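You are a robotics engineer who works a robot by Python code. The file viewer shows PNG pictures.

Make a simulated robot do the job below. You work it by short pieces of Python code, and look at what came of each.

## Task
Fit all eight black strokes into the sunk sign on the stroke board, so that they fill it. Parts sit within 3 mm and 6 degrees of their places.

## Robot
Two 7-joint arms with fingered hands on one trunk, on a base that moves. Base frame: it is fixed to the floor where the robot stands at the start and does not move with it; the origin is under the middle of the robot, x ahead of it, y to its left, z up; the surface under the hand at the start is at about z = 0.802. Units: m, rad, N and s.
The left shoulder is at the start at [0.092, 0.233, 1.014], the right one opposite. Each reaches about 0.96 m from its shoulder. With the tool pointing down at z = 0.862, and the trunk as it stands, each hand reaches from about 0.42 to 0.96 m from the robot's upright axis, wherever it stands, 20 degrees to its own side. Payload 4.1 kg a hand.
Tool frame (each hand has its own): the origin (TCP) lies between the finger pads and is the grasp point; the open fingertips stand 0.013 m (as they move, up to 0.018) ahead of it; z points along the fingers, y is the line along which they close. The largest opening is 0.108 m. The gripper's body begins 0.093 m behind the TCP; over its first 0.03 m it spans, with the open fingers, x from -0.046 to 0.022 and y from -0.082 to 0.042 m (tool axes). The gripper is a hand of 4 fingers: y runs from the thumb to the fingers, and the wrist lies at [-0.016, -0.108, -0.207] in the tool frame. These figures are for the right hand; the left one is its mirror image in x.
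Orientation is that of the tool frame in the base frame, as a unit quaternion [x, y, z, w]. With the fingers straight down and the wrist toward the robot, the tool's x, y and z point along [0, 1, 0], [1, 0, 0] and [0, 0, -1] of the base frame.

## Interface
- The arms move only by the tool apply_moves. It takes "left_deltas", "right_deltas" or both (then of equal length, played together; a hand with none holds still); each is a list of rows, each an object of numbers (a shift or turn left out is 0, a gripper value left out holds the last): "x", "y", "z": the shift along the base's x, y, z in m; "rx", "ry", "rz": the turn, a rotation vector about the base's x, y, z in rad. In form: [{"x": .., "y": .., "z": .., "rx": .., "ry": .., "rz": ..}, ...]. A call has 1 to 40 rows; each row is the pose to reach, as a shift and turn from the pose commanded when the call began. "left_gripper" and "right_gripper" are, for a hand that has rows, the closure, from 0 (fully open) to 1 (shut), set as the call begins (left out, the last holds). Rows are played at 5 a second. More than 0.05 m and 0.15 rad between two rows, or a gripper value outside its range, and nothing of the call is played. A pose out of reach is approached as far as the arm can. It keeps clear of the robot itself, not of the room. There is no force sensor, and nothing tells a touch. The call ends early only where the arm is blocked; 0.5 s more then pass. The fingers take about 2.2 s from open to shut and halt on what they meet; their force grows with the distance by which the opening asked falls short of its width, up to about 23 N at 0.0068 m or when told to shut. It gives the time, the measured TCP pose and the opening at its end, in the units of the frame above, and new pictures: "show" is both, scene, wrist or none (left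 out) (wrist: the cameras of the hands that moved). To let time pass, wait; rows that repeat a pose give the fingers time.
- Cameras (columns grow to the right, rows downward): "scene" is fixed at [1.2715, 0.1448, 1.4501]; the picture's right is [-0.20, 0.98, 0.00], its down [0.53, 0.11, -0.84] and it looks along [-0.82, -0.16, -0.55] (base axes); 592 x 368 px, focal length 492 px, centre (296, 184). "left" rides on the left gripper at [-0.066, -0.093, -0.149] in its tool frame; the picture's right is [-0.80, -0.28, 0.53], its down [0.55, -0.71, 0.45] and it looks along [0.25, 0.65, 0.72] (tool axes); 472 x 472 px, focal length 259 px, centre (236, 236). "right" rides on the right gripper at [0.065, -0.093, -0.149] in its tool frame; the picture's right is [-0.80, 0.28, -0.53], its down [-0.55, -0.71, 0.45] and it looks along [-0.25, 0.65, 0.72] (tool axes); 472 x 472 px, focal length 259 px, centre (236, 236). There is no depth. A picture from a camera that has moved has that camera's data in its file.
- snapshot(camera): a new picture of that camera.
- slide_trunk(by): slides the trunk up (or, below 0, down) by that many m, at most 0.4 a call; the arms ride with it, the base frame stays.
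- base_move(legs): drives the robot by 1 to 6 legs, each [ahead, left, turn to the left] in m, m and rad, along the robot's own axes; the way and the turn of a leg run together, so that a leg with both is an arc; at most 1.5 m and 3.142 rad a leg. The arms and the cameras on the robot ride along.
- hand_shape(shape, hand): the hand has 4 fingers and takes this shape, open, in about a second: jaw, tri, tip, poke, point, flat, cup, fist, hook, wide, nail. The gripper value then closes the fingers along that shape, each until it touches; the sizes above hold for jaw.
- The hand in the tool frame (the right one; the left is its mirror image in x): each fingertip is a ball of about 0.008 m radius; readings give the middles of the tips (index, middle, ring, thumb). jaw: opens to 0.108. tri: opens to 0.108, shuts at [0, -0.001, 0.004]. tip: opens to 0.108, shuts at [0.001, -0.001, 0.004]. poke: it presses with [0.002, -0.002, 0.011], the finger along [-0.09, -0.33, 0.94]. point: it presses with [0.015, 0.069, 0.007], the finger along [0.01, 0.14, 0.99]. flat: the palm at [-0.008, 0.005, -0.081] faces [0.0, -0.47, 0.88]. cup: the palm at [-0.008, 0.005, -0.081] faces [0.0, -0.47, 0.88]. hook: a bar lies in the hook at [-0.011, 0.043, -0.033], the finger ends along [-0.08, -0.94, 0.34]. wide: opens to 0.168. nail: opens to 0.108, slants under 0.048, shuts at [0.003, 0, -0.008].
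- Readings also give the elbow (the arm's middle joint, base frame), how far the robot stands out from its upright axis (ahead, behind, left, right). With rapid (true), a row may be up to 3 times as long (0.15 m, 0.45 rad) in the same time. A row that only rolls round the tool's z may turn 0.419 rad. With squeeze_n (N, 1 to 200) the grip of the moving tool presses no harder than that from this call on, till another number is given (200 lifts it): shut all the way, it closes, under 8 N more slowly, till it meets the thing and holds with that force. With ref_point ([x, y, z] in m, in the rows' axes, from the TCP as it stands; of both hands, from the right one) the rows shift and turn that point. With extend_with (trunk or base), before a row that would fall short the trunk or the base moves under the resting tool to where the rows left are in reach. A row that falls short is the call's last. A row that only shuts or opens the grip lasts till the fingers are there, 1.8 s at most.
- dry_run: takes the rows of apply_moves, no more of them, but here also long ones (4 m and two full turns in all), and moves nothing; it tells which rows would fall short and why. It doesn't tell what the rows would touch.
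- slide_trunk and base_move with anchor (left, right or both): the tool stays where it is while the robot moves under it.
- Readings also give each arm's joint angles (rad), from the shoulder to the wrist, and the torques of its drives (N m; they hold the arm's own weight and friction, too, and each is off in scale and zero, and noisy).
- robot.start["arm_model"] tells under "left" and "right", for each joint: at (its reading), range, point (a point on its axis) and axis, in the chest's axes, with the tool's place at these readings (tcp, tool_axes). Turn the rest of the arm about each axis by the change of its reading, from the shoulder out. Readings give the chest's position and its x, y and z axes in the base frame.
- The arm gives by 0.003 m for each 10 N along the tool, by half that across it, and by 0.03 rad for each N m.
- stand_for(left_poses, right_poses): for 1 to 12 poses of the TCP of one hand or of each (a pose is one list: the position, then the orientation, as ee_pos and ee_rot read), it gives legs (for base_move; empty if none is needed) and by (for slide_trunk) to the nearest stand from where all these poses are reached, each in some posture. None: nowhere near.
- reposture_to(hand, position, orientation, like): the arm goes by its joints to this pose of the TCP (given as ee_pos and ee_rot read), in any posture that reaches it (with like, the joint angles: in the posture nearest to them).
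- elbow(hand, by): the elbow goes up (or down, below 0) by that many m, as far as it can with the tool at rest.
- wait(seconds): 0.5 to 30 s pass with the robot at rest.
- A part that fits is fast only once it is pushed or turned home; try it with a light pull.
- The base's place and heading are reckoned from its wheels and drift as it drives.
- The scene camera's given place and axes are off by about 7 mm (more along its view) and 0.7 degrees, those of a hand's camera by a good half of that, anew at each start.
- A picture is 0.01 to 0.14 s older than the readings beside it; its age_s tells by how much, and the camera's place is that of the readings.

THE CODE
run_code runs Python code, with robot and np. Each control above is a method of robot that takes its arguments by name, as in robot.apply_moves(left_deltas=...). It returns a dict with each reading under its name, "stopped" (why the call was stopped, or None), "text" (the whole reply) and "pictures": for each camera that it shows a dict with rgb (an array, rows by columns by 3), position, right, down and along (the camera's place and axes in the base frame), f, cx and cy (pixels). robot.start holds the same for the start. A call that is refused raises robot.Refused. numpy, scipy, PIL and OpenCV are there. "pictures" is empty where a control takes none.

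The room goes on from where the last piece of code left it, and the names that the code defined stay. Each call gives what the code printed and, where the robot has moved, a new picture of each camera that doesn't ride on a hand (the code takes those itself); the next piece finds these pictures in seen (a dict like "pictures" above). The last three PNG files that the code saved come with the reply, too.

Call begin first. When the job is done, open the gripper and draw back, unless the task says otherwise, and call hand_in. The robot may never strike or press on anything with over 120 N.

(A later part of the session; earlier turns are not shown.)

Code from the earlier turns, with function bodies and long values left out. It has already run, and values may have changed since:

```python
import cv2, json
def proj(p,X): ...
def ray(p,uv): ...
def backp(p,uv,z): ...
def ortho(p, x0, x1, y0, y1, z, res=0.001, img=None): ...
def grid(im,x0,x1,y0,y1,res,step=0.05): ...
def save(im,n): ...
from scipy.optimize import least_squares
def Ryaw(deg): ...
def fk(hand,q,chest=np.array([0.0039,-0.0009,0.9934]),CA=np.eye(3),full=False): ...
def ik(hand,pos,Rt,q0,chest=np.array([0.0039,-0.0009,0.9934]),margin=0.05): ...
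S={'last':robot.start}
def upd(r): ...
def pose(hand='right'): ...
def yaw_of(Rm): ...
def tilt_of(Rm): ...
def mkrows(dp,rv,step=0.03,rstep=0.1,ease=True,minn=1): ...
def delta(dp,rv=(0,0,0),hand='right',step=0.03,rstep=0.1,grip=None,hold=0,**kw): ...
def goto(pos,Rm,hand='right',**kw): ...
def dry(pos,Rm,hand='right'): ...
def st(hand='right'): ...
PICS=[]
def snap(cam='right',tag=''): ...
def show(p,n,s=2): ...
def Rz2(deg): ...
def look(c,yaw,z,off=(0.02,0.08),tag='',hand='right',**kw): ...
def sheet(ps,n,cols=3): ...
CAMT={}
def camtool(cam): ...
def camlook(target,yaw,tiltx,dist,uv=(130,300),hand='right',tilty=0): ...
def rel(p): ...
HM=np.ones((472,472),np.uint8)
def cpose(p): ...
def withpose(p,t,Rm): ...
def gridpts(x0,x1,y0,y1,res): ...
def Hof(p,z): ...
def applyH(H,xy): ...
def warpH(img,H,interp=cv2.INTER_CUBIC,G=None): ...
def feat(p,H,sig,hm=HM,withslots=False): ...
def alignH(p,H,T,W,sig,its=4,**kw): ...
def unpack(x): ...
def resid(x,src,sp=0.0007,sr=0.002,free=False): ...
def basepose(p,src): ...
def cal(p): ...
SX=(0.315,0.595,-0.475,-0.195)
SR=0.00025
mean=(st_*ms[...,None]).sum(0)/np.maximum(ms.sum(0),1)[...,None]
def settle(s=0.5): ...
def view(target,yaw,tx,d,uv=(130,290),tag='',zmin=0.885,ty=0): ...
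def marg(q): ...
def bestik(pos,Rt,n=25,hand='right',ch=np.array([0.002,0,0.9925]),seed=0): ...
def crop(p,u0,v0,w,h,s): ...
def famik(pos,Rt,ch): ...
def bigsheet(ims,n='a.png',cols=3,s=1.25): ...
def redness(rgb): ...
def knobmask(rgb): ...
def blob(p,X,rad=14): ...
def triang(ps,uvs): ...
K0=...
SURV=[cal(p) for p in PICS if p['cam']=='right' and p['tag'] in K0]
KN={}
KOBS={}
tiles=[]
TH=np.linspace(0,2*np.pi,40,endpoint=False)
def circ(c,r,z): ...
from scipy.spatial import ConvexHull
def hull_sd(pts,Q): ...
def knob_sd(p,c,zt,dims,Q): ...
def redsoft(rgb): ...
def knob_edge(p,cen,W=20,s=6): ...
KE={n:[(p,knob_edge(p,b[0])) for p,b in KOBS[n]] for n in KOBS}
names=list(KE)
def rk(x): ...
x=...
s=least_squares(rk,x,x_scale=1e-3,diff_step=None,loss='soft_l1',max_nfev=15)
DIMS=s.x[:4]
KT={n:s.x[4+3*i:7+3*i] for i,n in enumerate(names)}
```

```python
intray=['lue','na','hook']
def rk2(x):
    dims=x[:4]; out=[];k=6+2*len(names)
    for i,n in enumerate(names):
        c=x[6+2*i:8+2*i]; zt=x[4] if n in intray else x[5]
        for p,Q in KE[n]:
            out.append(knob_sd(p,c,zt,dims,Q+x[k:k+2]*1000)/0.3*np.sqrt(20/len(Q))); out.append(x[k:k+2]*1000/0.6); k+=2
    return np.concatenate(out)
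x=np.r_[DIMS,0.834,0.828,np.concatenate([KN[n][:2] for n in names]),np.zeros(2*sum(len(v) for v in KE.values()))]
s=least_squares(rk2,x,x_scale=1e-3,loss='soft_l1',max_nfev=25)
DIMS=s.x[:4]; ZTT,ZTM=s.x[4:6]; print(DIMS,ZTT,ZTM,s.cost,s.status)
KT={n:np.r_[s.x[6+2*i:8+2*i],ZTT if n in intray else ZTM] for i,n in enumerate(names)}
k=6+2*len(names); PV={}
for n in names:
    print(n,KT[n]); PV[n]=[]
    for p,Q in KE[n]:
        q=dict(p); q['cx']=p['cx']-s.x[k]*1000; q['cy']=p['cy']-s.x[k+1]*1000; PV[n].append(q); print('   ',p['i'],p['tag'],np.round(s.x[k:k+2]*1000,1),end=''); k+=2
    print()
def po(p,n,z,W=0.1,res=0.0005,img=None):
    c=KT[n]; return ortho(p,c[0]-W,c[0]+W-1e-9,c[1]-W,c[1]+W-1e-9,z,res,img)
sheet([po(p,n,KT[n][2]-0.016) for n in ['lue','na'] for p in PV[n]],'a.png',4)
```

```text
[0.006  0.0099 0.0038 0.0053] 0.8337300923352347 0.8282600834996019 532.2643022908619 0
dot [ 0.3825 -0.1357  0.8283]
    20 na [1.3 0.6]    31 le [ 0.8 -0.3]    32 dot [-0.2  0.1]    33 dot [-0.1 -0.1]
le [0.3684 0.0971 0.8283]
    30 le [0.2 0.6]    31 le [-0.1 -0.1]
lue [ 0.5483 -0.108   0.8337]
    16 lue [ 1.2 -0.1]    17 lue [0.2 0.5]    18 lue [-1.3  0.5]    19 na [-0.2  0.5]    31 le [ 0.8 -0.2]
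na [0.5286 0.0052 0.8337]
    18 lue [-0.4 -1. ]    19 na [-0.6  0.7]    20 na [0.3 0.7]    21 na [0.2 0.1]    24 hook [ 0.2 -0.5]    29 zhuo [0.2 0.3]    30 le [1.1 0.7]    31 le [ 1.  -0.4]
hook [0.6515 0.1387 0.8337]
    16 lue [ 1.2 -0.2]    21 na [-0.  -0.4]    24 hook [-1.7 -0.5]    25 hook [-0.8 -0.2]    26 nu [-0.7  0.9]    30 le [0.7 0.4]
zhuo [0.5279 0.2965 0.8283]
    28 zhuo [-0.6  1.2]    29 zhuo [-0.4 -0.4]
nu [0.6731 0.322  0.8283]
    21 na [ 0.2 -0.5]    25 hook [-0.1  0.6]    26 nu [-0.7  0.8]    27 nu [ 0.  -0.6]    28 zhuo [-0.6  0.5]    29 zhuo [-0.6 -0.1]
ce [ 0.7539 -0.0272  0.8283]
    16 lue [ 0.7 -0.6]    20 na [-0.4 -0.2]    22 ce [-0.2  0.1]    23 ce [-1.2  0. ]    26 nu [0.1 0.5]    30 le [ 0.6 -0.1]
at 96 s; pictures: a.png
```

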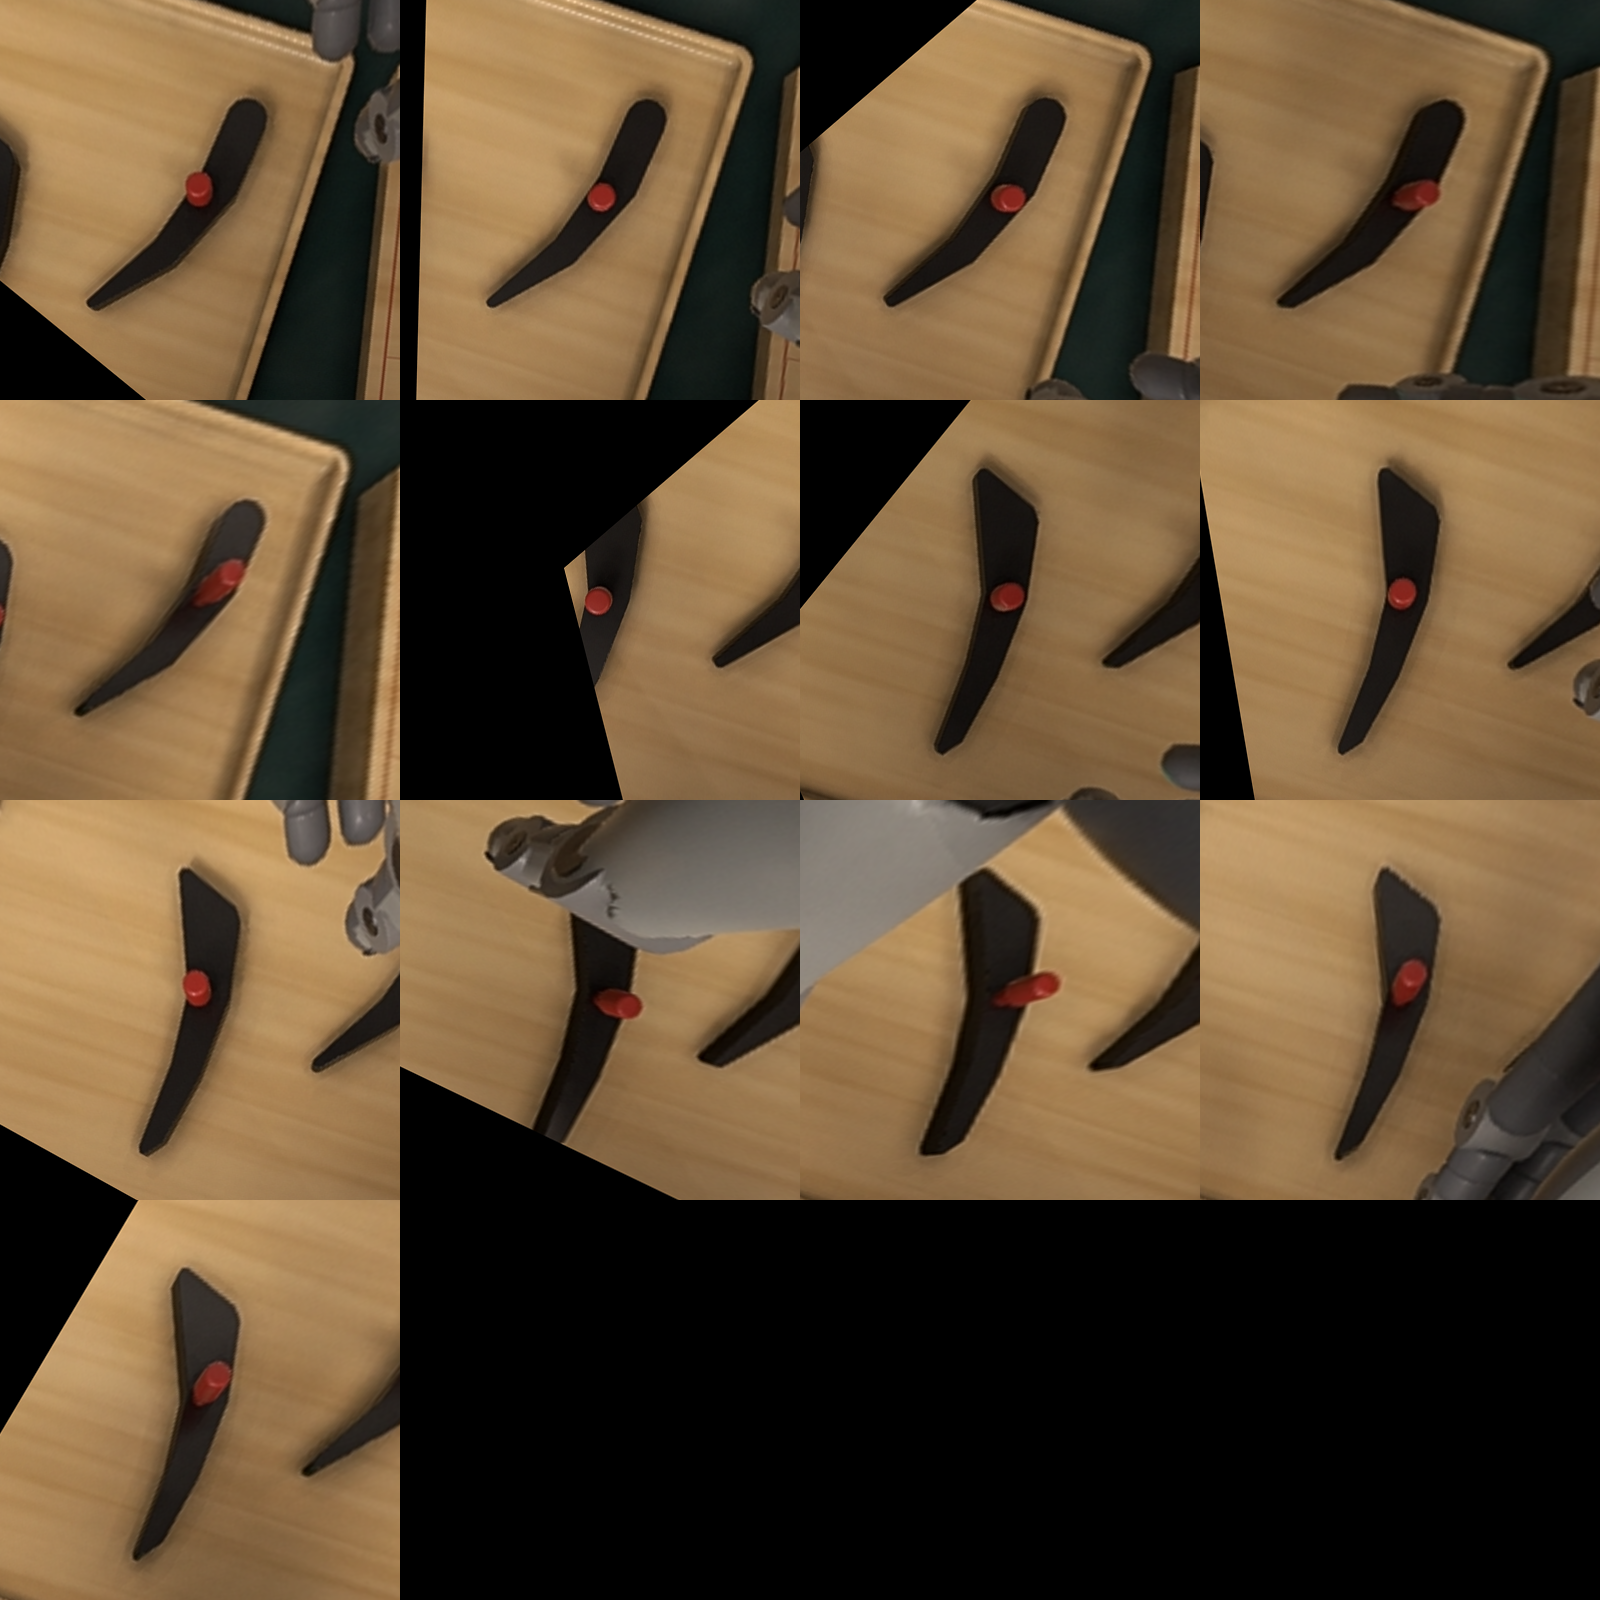

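```python
from scipy import ndimage as ndi
def px2w(c,box,res): return np.stack([box[1]-(c[...,1]+0.5)*res,box[3]-(c[...,0]+0.5)*res],-1)
def w2px(P,box,res): return np.stack([(box[3]-P[...,1])/res-0.5,(box[1]-P[...,0])/res-0.5],-1)
def samp(img,uv): return ndi.map_coordinates(img,[uv[...,1],uv[...,0]],order=1,mode='nearest')
def resample(C,ds):
    C=np.r_[C,C[:1]]; s=np.r_[0,np.cumsum(np.linalg.norm(np.diff(C,axis=0),axis=1))]; t=np.linspace(0,s[-1],int(s[-1]/ds),endpoint=False)
    return np.stack([np.interp(t,s,C[:,0]),np.interp(t,s,C[:,1])],1)
def normals(C,sm=1.0):
    Cs=ndi.gaussian_filter1d(C,sm,axis=0,mode='wrap'); t=np.roll(Cs,-1,0)-np.roll(Cs,1,0); t/=np.linalg.norm(t,axis=1,keepdims=True)+1e-12
    area=np.sum(C[:,0]*np.roll(C[:,1],-1)-C[:,1]*np.roll(C[:,0],-1))
    return np.stack([t[:,1],-t[:,0]],1)*np.sign(area)
Gm=mean[...,1].astype(np.float32)
red=((mean[...,0]>1.75*mean[...,1])&(mean[...,0]>40)).astype(np.uint8); red=cv2.morphologyEx(red,cv2.MORPH_OPEN,np.ones((9,9)))
wood=(cv2.dilate(red,cv2.getStructuringElement(cv2.MORPH_ELLIPSE,(45,45)))==0).astype(np.float32)
loc=cv2.GaussianBlur(Gm*wood,(0,0),20)/(cv2.GaussianBlur(wood,(0,0),20)+1e-6); Nn_=Gm/loc
m=((Nn_<0.76)&(wood==0)).astype(np.uint8); m=cv2.morphologyEx(m,cv2.MORPH_OPEN,cv2.getStructuringElement(cv2.MORPH_ELLIPSE,(7,7)))
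cs,_=cv2.findContours(m,cv2.RETR_EXTERNAL,cv2.CHAIN_APPROX_NONE); cs=[c[:,0].astype(float) for c in cs if cv2.contourArea(c)>5000]
SLOT=[]
ts_=np.arange(-0.0016,0.0012,0.0001)
Ng=cv2.GaussianBlur(Nn_,(0,0),1.0)
for c in cs:
    C=resample(ndi.gaussian_filter1d(px2w(c,SX,SR),1.5,axis=0,mode='wrap'),0.0005); n=normals(C,1.5)
    prof=samp(Ng,w2px(C[:,None]+n[:,None]*ts_[None,:,None],SX,SR)); g=np.gradient(prof,axis=1)
    g=g*np.exp(-0.5*((ts_+0.0002)/0.0012)**2); w=np.clip(g-0.6*g.max(1,keepdims=True),0,None); off=(w*ts_).sum(1)/(w.sum(1)+1e-9)
    off=ndi.median_filter(off,5,mode='wrap'); SLOT.append(ndi.gaussian_filter1d(C+n*off[:,None],0.8,axis=0,mode='wrap')); print(len(C),off.mean(),off.std())
def drawpoly(im,P,col,closed=True,th=1): cv2.polylines(im,[np.round(P*16).astype(np.int32)],closed,col,th,cv2.LINE_AA,4)
im=np.clip(mean*1.3,0,255).astype(np.uint8).copy()
for C in SLOT: drawpoly(im,w2px(C,SX,SR),(0,255,255))
save(im,'a.png')
mk=np.zeros((1120*2,1120*2),np.uint8)
for C in SLOT: cv2.fillPoly(mk,[np.round(w2px(C,SX,SR/2)*16).astype(np.int32)],1,cv2.LINE_8,4)
SDF=((ndi.distance_transform_edt(mk)-ndi.distance_transform_edt(1-mk))-0.5*(2*mk.astype(float)-1)-0.5)*SR/2
def slot_sd(P): return samp(SDF,w2px(P,SX,SR/2))
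print([slot_sd(C).mean() for C in SLOT])
```

```text
873 -8.80824299992272e-05 0.00011239121824532385
2165 -8.144166678067051e-05 8.581531563808333e-05
276 -2.8058491171513582e-05 0.0001580904356240521
[np.float64(-9.357404607142665e-06), np.float64(-4.503145166993265e-06), np.float64(-5.6651496896183835e-06)]
at 96 s; pictures: a.png
```

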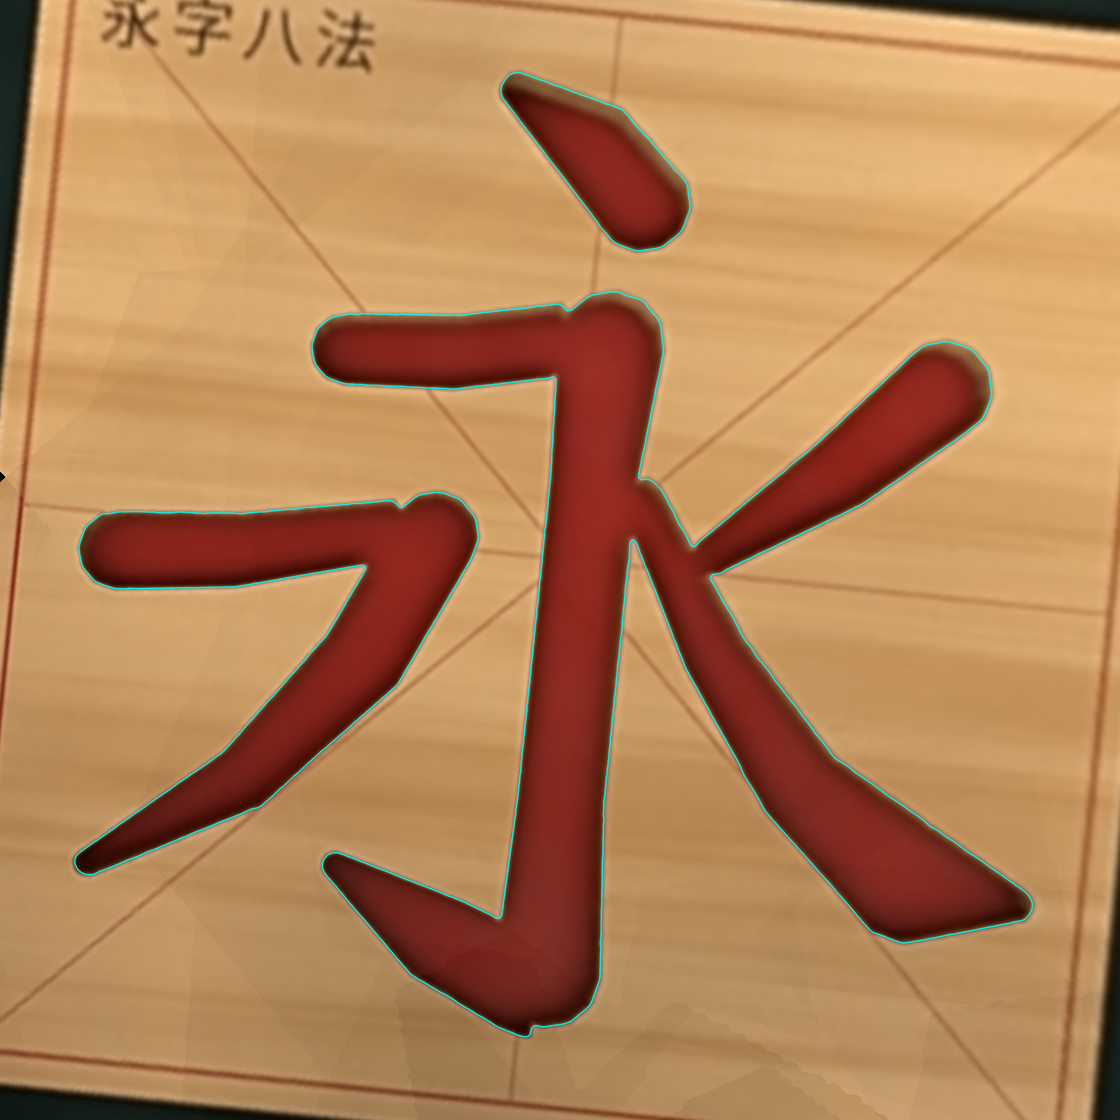

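```python
THK=0.008; KH=0.016
def featimg(p,mode):
    f=p['rgb'].astype(np.float32)
    if mode=='wood': return f[...,1]
    f=cv2.GaussianBlur(f,(0,0),0.5)
    return np.clip((f[...,1]-f[...,0])/(f[...,1]+f[...,0]+6),-0.1,0.3)*300
def initC(n,p,mode):
    c=KT[n]; W=0.11; box=(c[0]-W,c[0]+W-1e-9,c[1]-W,c[1]+W-1e-9); res=0.0004
    im=ortho(p,*box,c[2]-KH-0.002,res).astype(np.float32); im=cv2.GaussianBlur(im,(0,0),1.2)
    if mode=='wood': m=(im[...,1]<70)
    else: m=((im[...,1]-im[...,0])/(im[...,1]+im[...,0]+6)<0.08)&(im[...,1]<62)&(im.sum(-1)>3)
    m=cv2.morphologyEx(m.astype(np.uint8),cv2.MORPH_CLOSE,np.ones((5,5))); m=cv2.morphologyEx(m,cv2.MORPH_OPEN,cv2.getStructuringElement(cv2.MORPH_ELLIPSE,(7,7)))
    cs,_=cv2.findContours(m,cv2.RETR_EXTERNAL,cv2.CHAIN_APPROX_NONE); k=w2px(c[:2],box,res)
    cc=max(cs,key=lambda a:cv2.pointPolygonTest(a,(float(k[0]),float(k[1])),True))[:,0].astype(float)
    return resample(ndi.gaussian_filter1d(px2w(cc,box,res),2,axis=0,mode='wrap'),0.0007)
best={'lue':17,'na':20,'hook':25,'ce':22,'nu':26,'zhuo':29,'le':30,'dot':32}
PC={}
tiles=[]
for n in names:
    p=[q for q in PV[n] if q['i']==best[n]][0]; C=initC(n,p,'wood' if n in intray else 'mat'); PC[n]=C
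    c=KT[n]; W=0.1; box=(c[0]-W,c[0]+W-1e-9,c[1]-W,c[1]+W-1e-9)
    im=ortho(p,*box,c[2]-KH,0.0005); im=(255*(im/255.)**0.6).astype(np.uint8); drawpoly(im,w2px(C,box,0.0005),(0,255,255)); tiles.append(im)
sheet(tiles,'a.png',4)
```

```text
at 96 s; pictures: a.png
```

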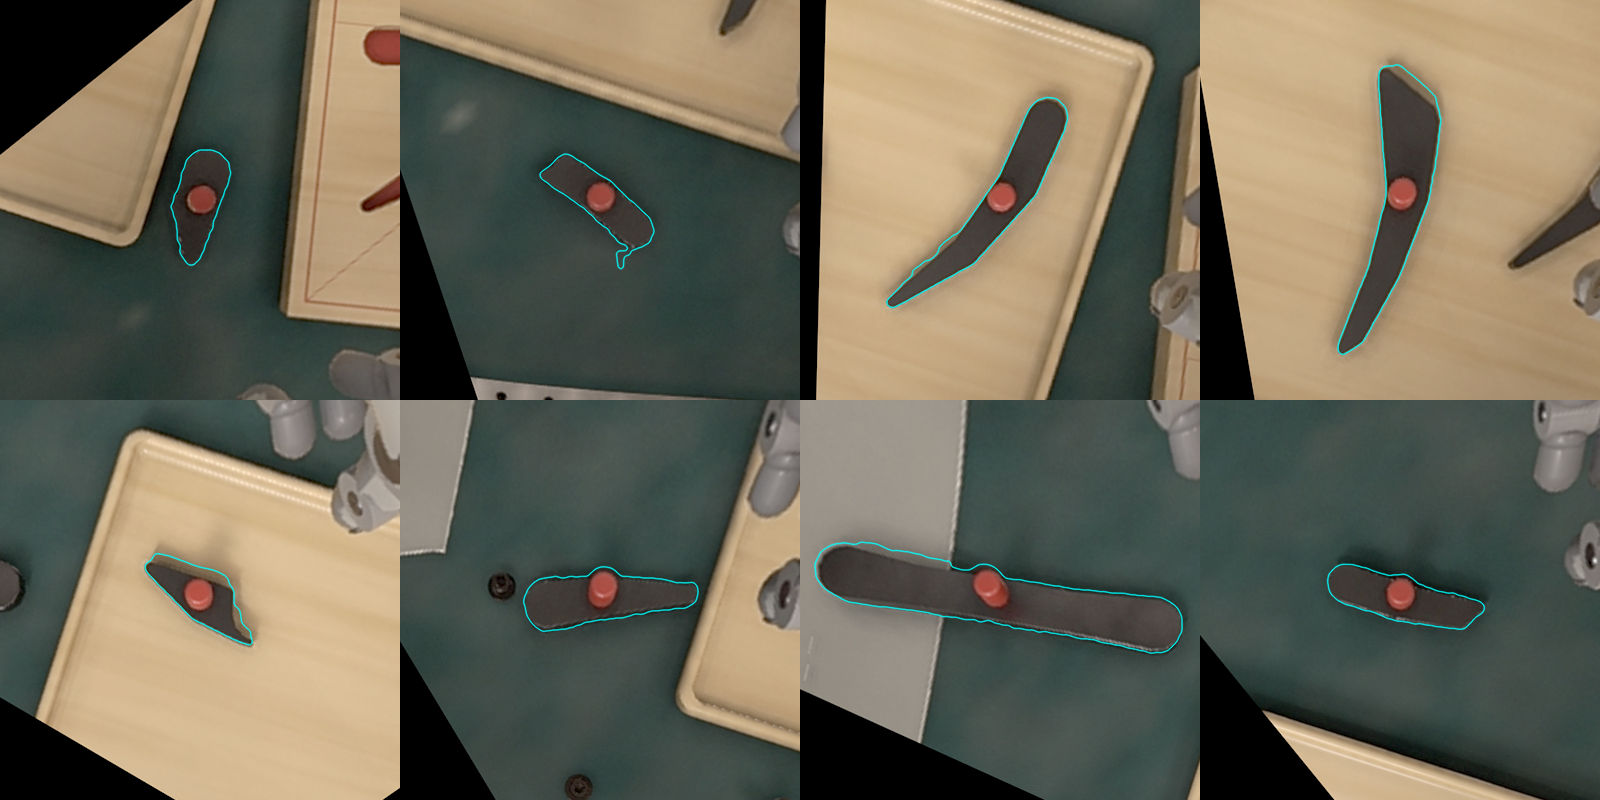

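```python
def edge_offsets(p,P3,N3,F,rng=0.002,bad=None,sign=1):
    # P3 (k,3) silhouette points, N3 outward normals; returns offset along N (m) and strength
    t=np.arange(-rng,rng+1e-9,0.0002)
    uv=proj(p,P3[:,None]+N3[:,None]*t[None,:,None])-0.5
    prof=ndi.map_coordinates(F,[uv[...,1],uv[...,0]],order=3,mode='nearest',prefilter=False)
    g=sign*np.gradient(prof,axis=1)*np.exp(-0.5*(t/(rng*1.0))**2)
    gm=g.max(1); k=g.argmax(1)
    w=np.clip(g-0.6*gm[:,None],0,None)*(np.abs(t[None]-t[k][:,None])<0.0012); off=(w*t).sum(1)/(w.sum(1)+1e-9)
    ok=(uv.min((1,2))>2)&(uv.max((1,2))<469)&(k>0)&(k<len(t)-1)
    if bad is not None: ok&=samp(bad.astype(np.float32),uv).max(1)<0.3
    return off,np.where(ok,gm,0)
def silh(p,C,N,zt,thk=None):
    facing=((p['position'][:2]-C)*N).sum(1)>0
    return np.c_[C,np.where(facing,zt-(thk or THK),zt)],np.c_[N,np.zeros(len(N))]
def badmask(p,hm=HM): return (cv2.dilate((redsoft(p['rgb'])>22).astype(np.uint8),np.ones((3,3)))>0)|(hm==0)
def refineC(C,views,zt,mode,its=4,verbose=False):
    for it in range(its):
        N=normals(C,2); num=np.zeros(len(C)); den=np.zeros(len(C))
        for p in views:
            P3,N3=silh(p,C,N,zt); F=featimg(p,mode)
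            off,g=edge_offsets(p,P3,N3,F,0.003 if it<2 else 0.002,badmask(p))
            if mode=='mix':
                pass
            w=np.clip(g/np.percentile(g[g>0],70),0,1)**2
            if verbose and it==its-1:
                top=P3[:,2]>zt-1e-4; print('   view',p['i'],'top %.2f bottom %.2f'%(1000*np.sum((off*w)[top])/np.sum(w[top]),1000*np.sum((off*w)[~top])/(1e-9+np.sum(w[~top]))))
            num+=off*w; den+=w
        off=ndi.gaussian_filter1d(num,1,mode='wrap')/(ndi.gaussian_filter1d(den,1,mode='wrap')+0.02)
        C=C+N*off[:,None]; weak=den<0.15
        for k in range(60 if weak.any() else 0): C[weak]=((np.roll(C,1,0)+np.roll(C,-1,0))/2)[weak]
        C=resample(ndi.gaussian_filter1d(C,0.8,axis=0,mode='wrap'),0.0007)
    return C
vsel={'lue':[16,17,18,19],'na':[19,20,21,24],'hook':[24,25,26],'ce':[22,23,26],'nu':[26,27],'zhuo':[28,29],'le':[30,31],'dot':[32,33]}
# clean the spur on 'le' and the knob bumps by a morphological opening
def opened(C,r):
    box=(C[:,0].min()-0.01,C[:,0].max()+0.01,C[:,1].min()-0.01,C[:,1].max()+0.01); res=0.0002
    m=np.zeros((int((box[1]-box[0])/res),int((box[3]-box[2])/res)),np.uint8); cv2.fillPoly(m,[np.round(w2px(C,box,res)).astype(np.int32)],1)
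    k=2*int(r/res)+1; m=cv2.morphologyEx(m,cv2.MORPH_OPEN,cv2.getStructuringElement(cv2.MORPH_ELLIPSE,(k,k)))
    cs,_=cv2.findContours(m,cv2.RETR_EXTERNAL,cv2.CHAIN_APPROX_NONE); return resample(ndi.gaussian_filter1d(px2w(max(cs,key=cv2.contourArea)[:,0].astype(float),box,res),3,axis=0,mode='wrap'),0.0007)
PC['le']=opened(PC['le'],0.003)
PC2={};tiles=[]
for n in names:
    print(n)
    vs=[q for q in PV[n] if q['i'] in vsel[n]]; C=refineC(PC[n],vs,KT[n][2]-KH,'wood' if n in intray else 'mat',verbose=True); PC2[n]=C
    p=[q for q in PV[n] if q['i']==best[n]][0]
    c=KT[n]; W=0.1; box=(c[0]-W,c[0]+W-1e-9,c[1]-W,c[1]+W-1e-9)
    im=ortho(p,*box,c[2]-KH,0.0005); im=(255*(im/255.)**0.6).astype(np.uint8); drawpoly(im,w2px(C,box,0.0005),(0,255,255)); tiles.append(im)
sheet(tiles,'a.png',4)
```

```text
dot
   view 32 top 0.08 bottom 0.28
   view 33 top -0.01 bottom -0.27
le
   view 30 top -0.02 bottom 0.43
   view 31 top 0.05 bottom -0.34
lue
   view 16 top -0.05 bottom 0.19
   view 17 top 0.12 bottom -0.21
   view 18 top -0.24 bottom 0.44
   view 19 top -0.07 bottom 0.05
na
   view 19 top -0.32 bottom 0.48
   view 20 top 0.04 bottom 0.01
   view 21 top -0.13 bottom 0.13
   view 24 top 0.41 bottom -0.36
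hook
   view 24 top -0.09 bottom -0.00
   view 25 top -0.00 bottom 0.07
   view 26 top 0.04 bottom -0.02
zhuo
   view 28 top -0.05 bottom 0.22
   view 29 top 0.07 bottom -0.19
nu
   view 26 top -0.11 bottom 0.12
   view 27 top 0.12 bottom -0.16
ce
   view 22 top -0.03 bottom 0.26
   view 23 top 0.01 bottom -0.07
   view 26 top 0.30 bottom -0.38
at 96 s; pictures: a.png
```

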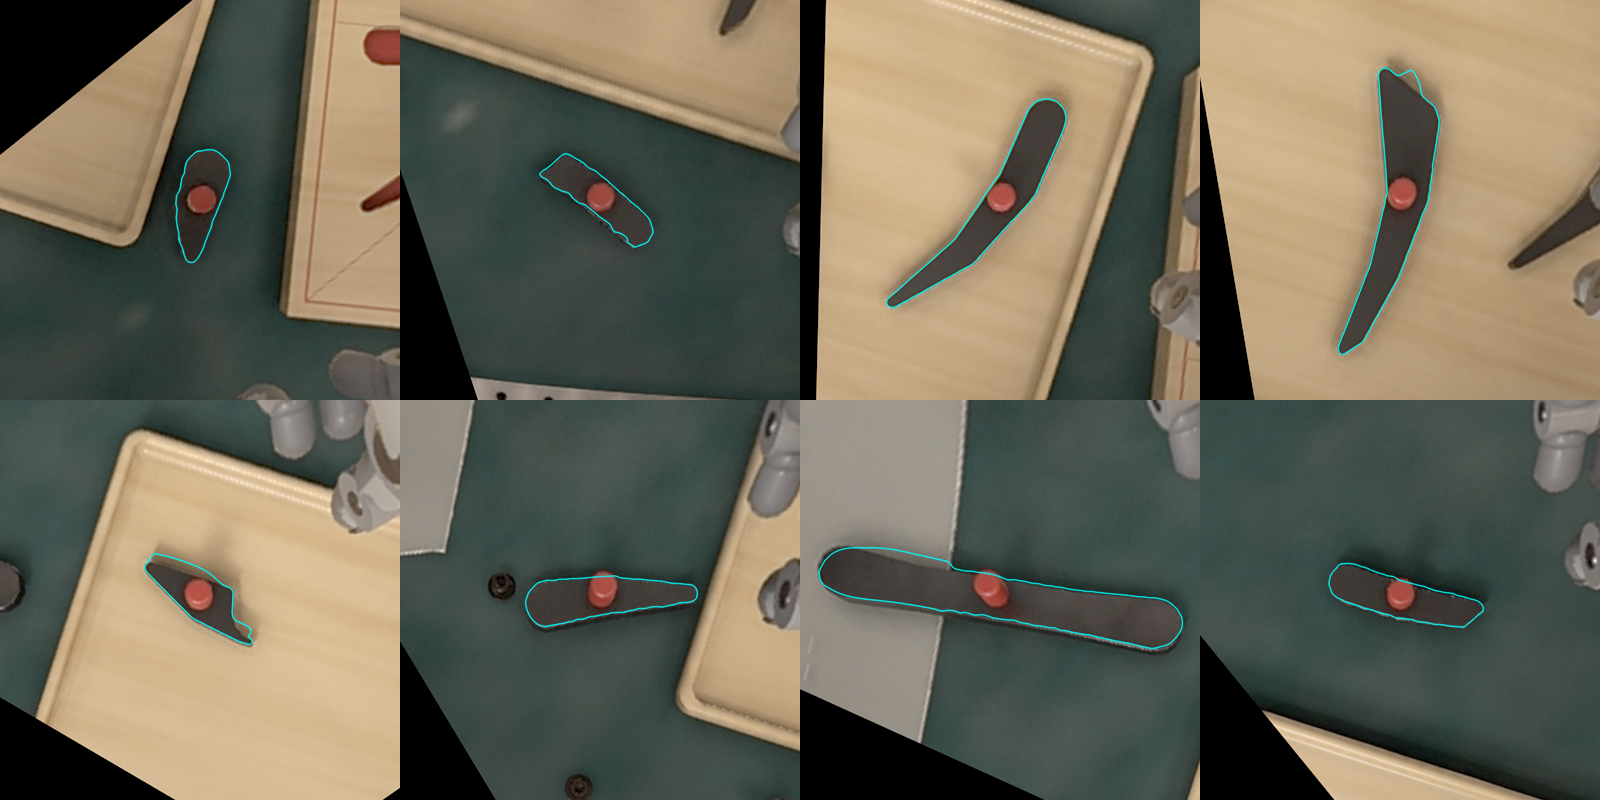

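```python
def featimg(p,mode):
    f=p['rgb'].astype(np.float32)
    if mode=='wood': return np.log(f[...,1]+25)*80
    f=cv2.GaussianBlur(f,(0,0),0.5)
    ch=np.clip((f[...,1]-f[...,0])/(f[...,1]+f[...,0]+6),-0.1,0.3)*300
    if mode=='mix': return ch+np.clip(f[...,1]-30,0,50)*2
    return ch
def initC2(c,p,mode,th=45,W=0.11):
    box=(c[0]-W,c[0]+W-1e-9,c[1]-W,c[1]+W-1e-9); res=0.0004
    im=ortho(p,*box,c[2]-KH-0.001,res).astype(np.float32); im=cv2.GaussianBlur(im,(0,0),1.0)
    kn=im[...,0]-1.55*im[...,1]>22
    m=(im[...,1]<th)&(im.sum(-1)>3)
    if mode!='wood': m&=((im[...,1]-im[...,0])/(im[...,1]+im[...,0]+6)<0.08)
    m|=cv2.dilate(kn.astype(np.uint8),np.ones((3,3)))>0
    m=cv2.morphologyEx(m.astype(np.uint8),cv2.MORPH_CLOSE,np.ones((5,5))); m=cv2.morphologyEx(m,cv2.MORPH_OPEN,cv2.getStructuringElement(cv2.MORPH_ELLIPSE,(5,5)))
    cs,_=cv2.findContours(m,cv2.RETR_EXTERNAL,cv2.CHAIN_APPROX_NONE); k=w2px(c[:2],box,res)
    cc=max(cs,key=lambda a:cv2.pointPolygonTest(a,(float(k[0]),float(k[1])),True))[:,0].astype(float)
    return resample(ndi.gaussian_filter1d(px2w(cc,box,res),2,axis=0,mode='wrap'),0.0007)
tiles=[]
for n,mode in [('lue','wood'),('na','wood'),('hook','wood'),('nu','mix')]:
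    p=[q for q in PV[n] if q['i']==best[n]][0]
    vs=[q for q in PV[n] if q['i'] in vsel[n]]; C=refineC(initC2(KT[n],p,mode,45 if mode=='wood' else 52),vs,KT[n][2]-KH,mode); PC2[n]=C
    c=KT[n]; W=0.1; box=(c[0]-W,c[0]+W-1e-9,c[1]-W,c[1]+W-1e-9)
    im=ortho(p,*box,c[2]-KH,0.0005); im=(255*(im/255.)**0.6).astype(np.uint8); drawpoly(im,w2px(C,box,0.0005),(0,255,255)); tiles.append(im)
sheet(tiles,'b.png',4)
MODEL={n:PC2[n]-KT[n][:2] for n in names}   # piece frame: knob at the origin, axes of the base at the survey
def place2(C,g): return C@Rz2(g[2]).T+g[:2]
def spx(u,v): return px2w(np.array([u,v],float),SX,SR)
G0={'dot':np.r_[spx(610,170),-128],'le':np.r_[spx(445,350),-142],'lue':np.r_[spx(335,680),-8],'na':np.r_[spx(825,795),-130],'hook':np.r_[spx(440,945),0],'zhuo':np.r_[spx(870,455),-148],'nu':np.r_[spx(578,660),-85],'ce':np.r_[spx(235,548),16]}
def fitslot(C,g0):
    def f(x): return (slot_sd(place2(C,np.r_[x[:2]/1000,x[2]]))-x[3]/1000)*1000
    x=np.r_[g0[:2]*1000,g0[2],1.0]
    for sc in (2,0.7,0.3): x=least_squares(f,x,loss='cauchy',f_scale=sc,diff_step=None,jac=lambda x:np.stack([(f(x+d)-f(x-d))/0.1 for d in np.eye(4)*0.05],1)).x
    r=f(x); return np.r_[x[:2]/1000,x[2]],x[3],np.median(np.abs(r)),r.min()+x[3]
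GOAL={}
im=np.clip(mean*1.3,0,255).astype(np.uint8).copy()
for C in SLOT: drawpoly(im,w2px(C,SX,SR),(0,0,0))
for n in names:
    g,cl,md,mn=fitslot(MODEL[n],G0[n]); GOAL[n]=g; print(n,g,'clear %.2f med %.2f min %.2f'%(cl,md,mn))
    drawpoly(im,w2px(place2(MODEL[n],g),SX,SR),(0,255,255)); drawpoly(im,w2px(circ(g,0.006,0)[:,:2],SX,SR),(255,255,255))
print('nu flipped',fitslot(MODEL['nu'],G0['nu']+[0,0,180]))
save(im,'a.png')
```

```text
dot [   0.5546   -0.3458 -121.7275] clear 0.39 med 0.12 min -0.47
le [   0.5086   -0.3055 -139.9373] clear 0.74 med 0.33 min -0.50
lue [ 0.4239 -0.2764 -6.6792] clear 0.64 med 0.09 min 0.23
na [   0.4028   -0.3962 -129.6029] clear 0.65 med 0.11 min 0.27
hook [ 0.3604 -0.3028 -3.9686] clear 0.72 med 0.10 min 0.44
zhuo [   0.4828   -0.4099 -148.3394] clear 0.45 med 0.16 min -0.26
nu [  0.4298  -0.3381 -86.2964] clear 0.39 med 0.29 min -0.59
ce [ 0.4572 -0.2517 18.3784] clear 0.04 med 0.14 min -0.52
nu flipped (array([ 0.4301, -0.34  , 93.0982]), np.float64(0.6795151494493119), np.float64(0.6470181625518913), np.float64(-0.7044631796396139))
at 96 s; pictures: b.png, a.png
```

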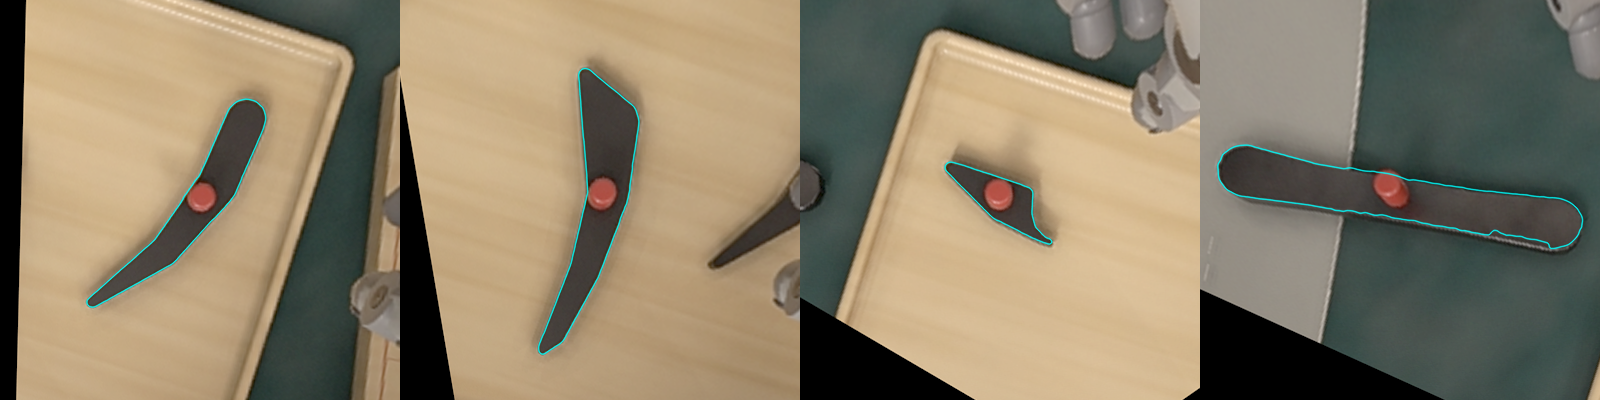

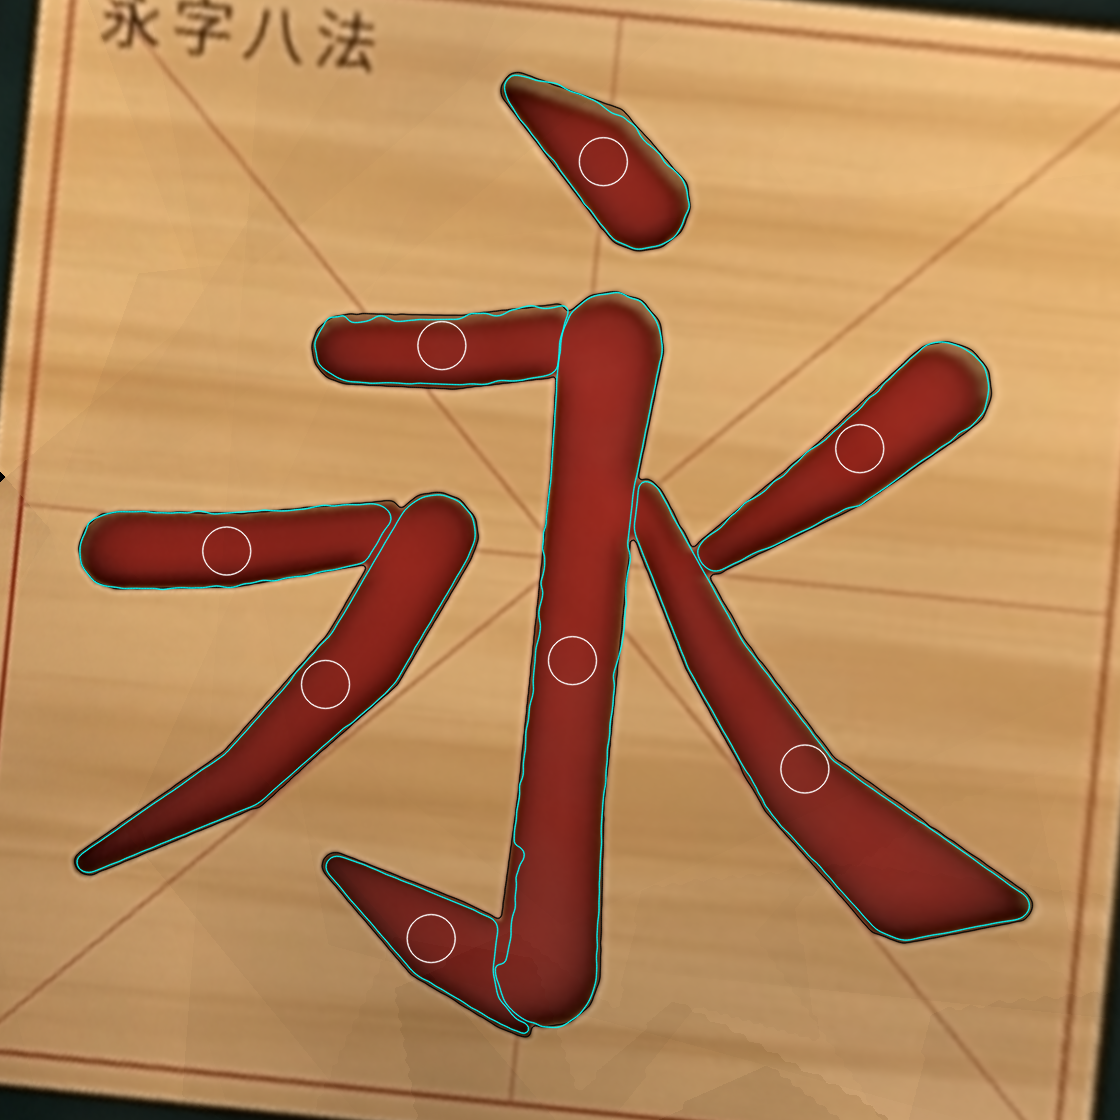

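```python
def safe_goto(pos,Rm,hand='right',**kw):
    t=dry(pos,Rm,hand)['text']
    if not t.startswith('every'): print(t[:500]); raise RuntimeError('not in reach')
    return goto(pos,Rm,hand,**kw)
delta([0.05,0,0.04])
safe_goto([0.5,0.1,0.95],Ryaw(-40)); st()
k=KT['nu']
safe_goto([k[0],k[1],0.92],Ryaw(25),grip=0.73); st()
safe_goto([k[0],k[1],k[2]+0.03],Ryaw(25),step=0.015); settle(); st(); print(S['last']['right_fingertips'])
p=snap('right','pre'); pc=cal(p)
def overlay_knob(im,pc,c,s,off=(0,0),col=(0,255,255)):
    for z in (c[2],c[2]-0.01): drawpoly(im,(proj(pc,circ(c,0.006,z))-off)*s-0.5,col)
def zoom(p,u0=130,v0=200,w=200,h=200,s=5,gam=0.7):
    im=crop(p,u0,v0,w,h,s); return (255*(im/255.)**gam).astype(np.uint8)
def draw_tips(im,pc,s,off):
    for t in pc['tips']:
        X=pc['tp']+pc['tR']@np.array(t); uv=(proj(pc,X)-off)*s; d=(X-pc['position'])@pc['along']
        cv2.circle(im,(int(uv[0]),int(uv[1])),int(0.008*259/d*s),(255,255,0),1,cv2.LINE_AA)
im=zoom(p); overlay_knob(im,pc,k,5,(130,200)); draw_tips(im,pc,5,(130,200)); save(im,'a.png'); show(p,'b.png')
```

```text
t 100.5 right [0.5006 0.1008 0.9506] yaw -39.95 tilt 0.36 w 0.0142 q [2.276, 0.389, -1.672, 1.527, -1.37, 1.634, -0.984] elb [0.3793, -0.1603, 1.2668] chest [0.0024, 0.0029, 0.9938]
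t 104.5 right [0.673  0.3214 0.9209] yaw 24.91 tilt 0.26 w 0.0257 q [1.99, -0.086, -1.466, 0.421, -1.464, 1.091, -2.609] elb [0.4003, -0.0263, 1.1082] chest [0.0027, 0.003, 0.9931]
t 106.9 right [0.6723 0.3213 0.8565] yaw 24.91 tilt 0.51 w 0.0257 q [1.913, -0.094, -1.518, 0.496, -1.515, 1.011, -2.527] elb [0.4129, -0.0265, 1.077] chest [0.0027, 0.0031, 0.9931]
[[0.0085, 0.0215, 0.005], [-0.0086, 0.0223, 0.0038], [-0.0264, -0.0082, -0.0598], [-0.0004, -0.0233, 0.0034]]
at 107 s; pictures: scene, a.png, b.png
```

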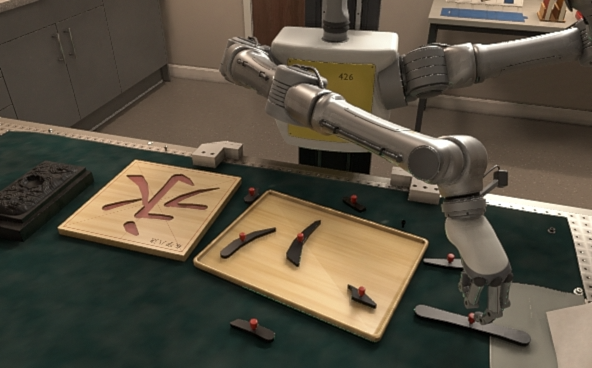

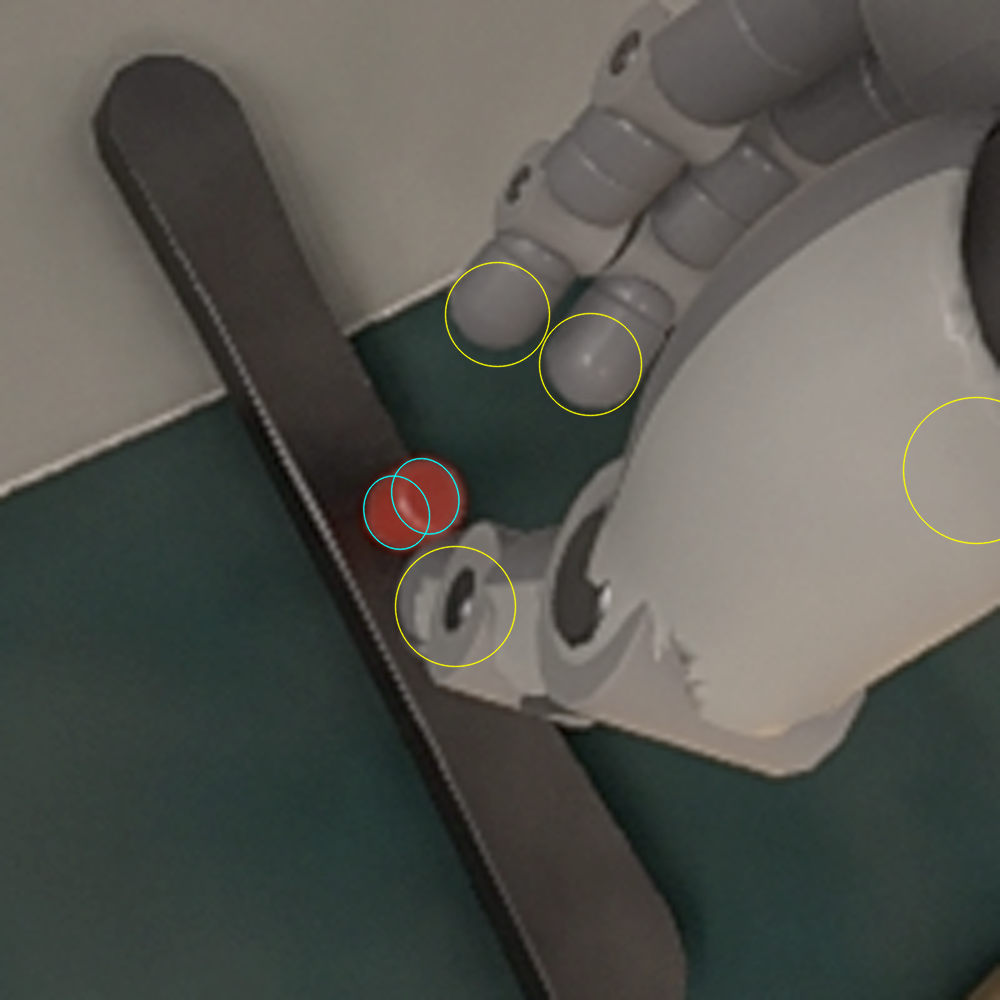

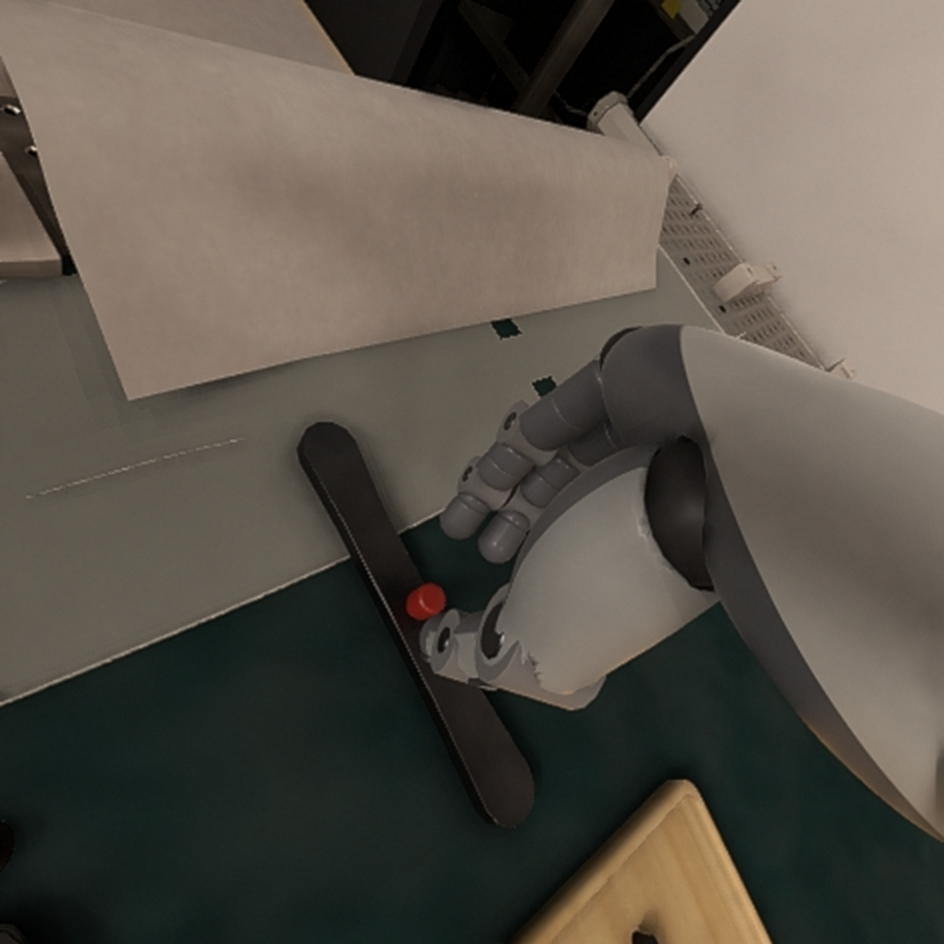

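```python
goto([k[0],k[1],k[2]+0.0002],Ryaw(25),step=0.008); settle(); st()
p=snap('right','pre'); pc=cal(p)
im=zoom(p); overlay_knob(im,pc,k,5,(130,200)); draw_tips(im,pc,5,(130,200)); save(im,'a.png')
print(pc['position']-pc['tR']@CAMT['right'][0])
```

```text
t 109.1 right [0.6737 0.3237 0.8284] yaw 24.91 tilt 0.23 w 0.0257 q [1.878, -0.106, -1.545, 0.506, -1.541, 0.972, -2.499] elb [0.4107, -0.029, 1.0621] chest [0.0027, 0.0031, 0.9931]
[0.6744 0.3222 0.8286]
at 109 s; pictures: scene, a.png
```

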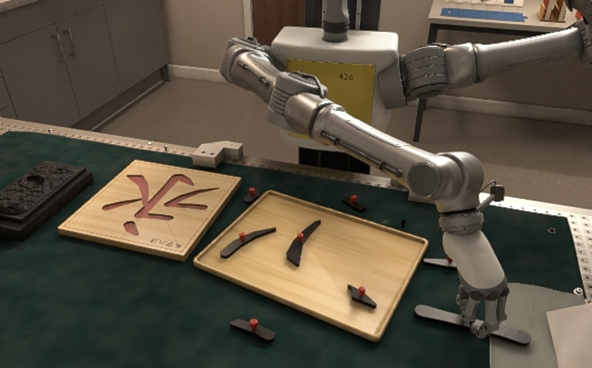

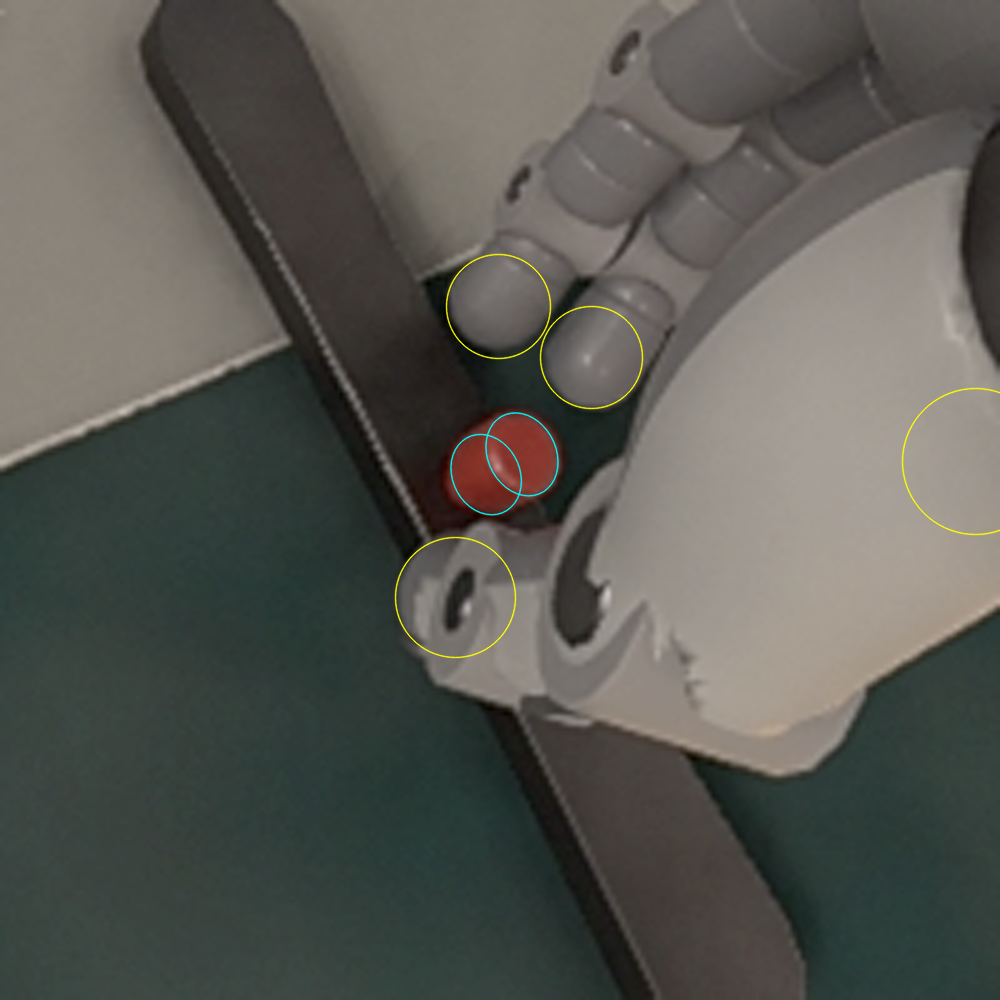

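```python
delta([-0.0008,-0.0006,0]); 
p0=snap('right','pre')
delta([0,0,0],grip=1.0,squeeze_n=8,hold=3); settle(); st(); print(S['last']['right_fingertips'])
p1=snap('right','closed')
delta([0,0,0.02],step=0.005); settle(); st(); print(S['last']['right_fingertips'])
p2=snap('right','lifted')
sheet([zoom(p,130,180,200,240,3) for p in (p0,p1,p2)],'a.png')
```

```text
t 111.9 right [0.6721 0.3215 0.8284] yaw 24.75 tilt 0.11 w 0.0033 q [1.878, -0.099, -1.546, 0.524, -1.545, 0.97, -2.489] elb [0.4148, -0.0268, 1.0675] chest [0.0028, 0.0031, 0.9931]
[[0.0087, 0.0068, 0.0039], [-0.0097, 0.0103, 0.0039], [-0.0274, -0.0045, -0.0697], [0.0007, -0.0101, 0.0024]]
t 114.1 right [0.6725 0.3234 0.8489] yaw 24.75 tilt 0.11 w 0.0026 q [1.904, -0.093, -1.529, 0.513, -1.529, 0.995, -2.508] elb [0.4136, -0.0327, 1.0764] chest [0.0028, 0.0031, 0.9931]
[[0.0097, 0.0054, 0.0042], [-0.0091, 0.01, 0.0038], [-0.0267, -0.0051, -0.0713], [0.0007, -0.0101, 0.0024]]
at 114 s; pictures: scene, a.png
```

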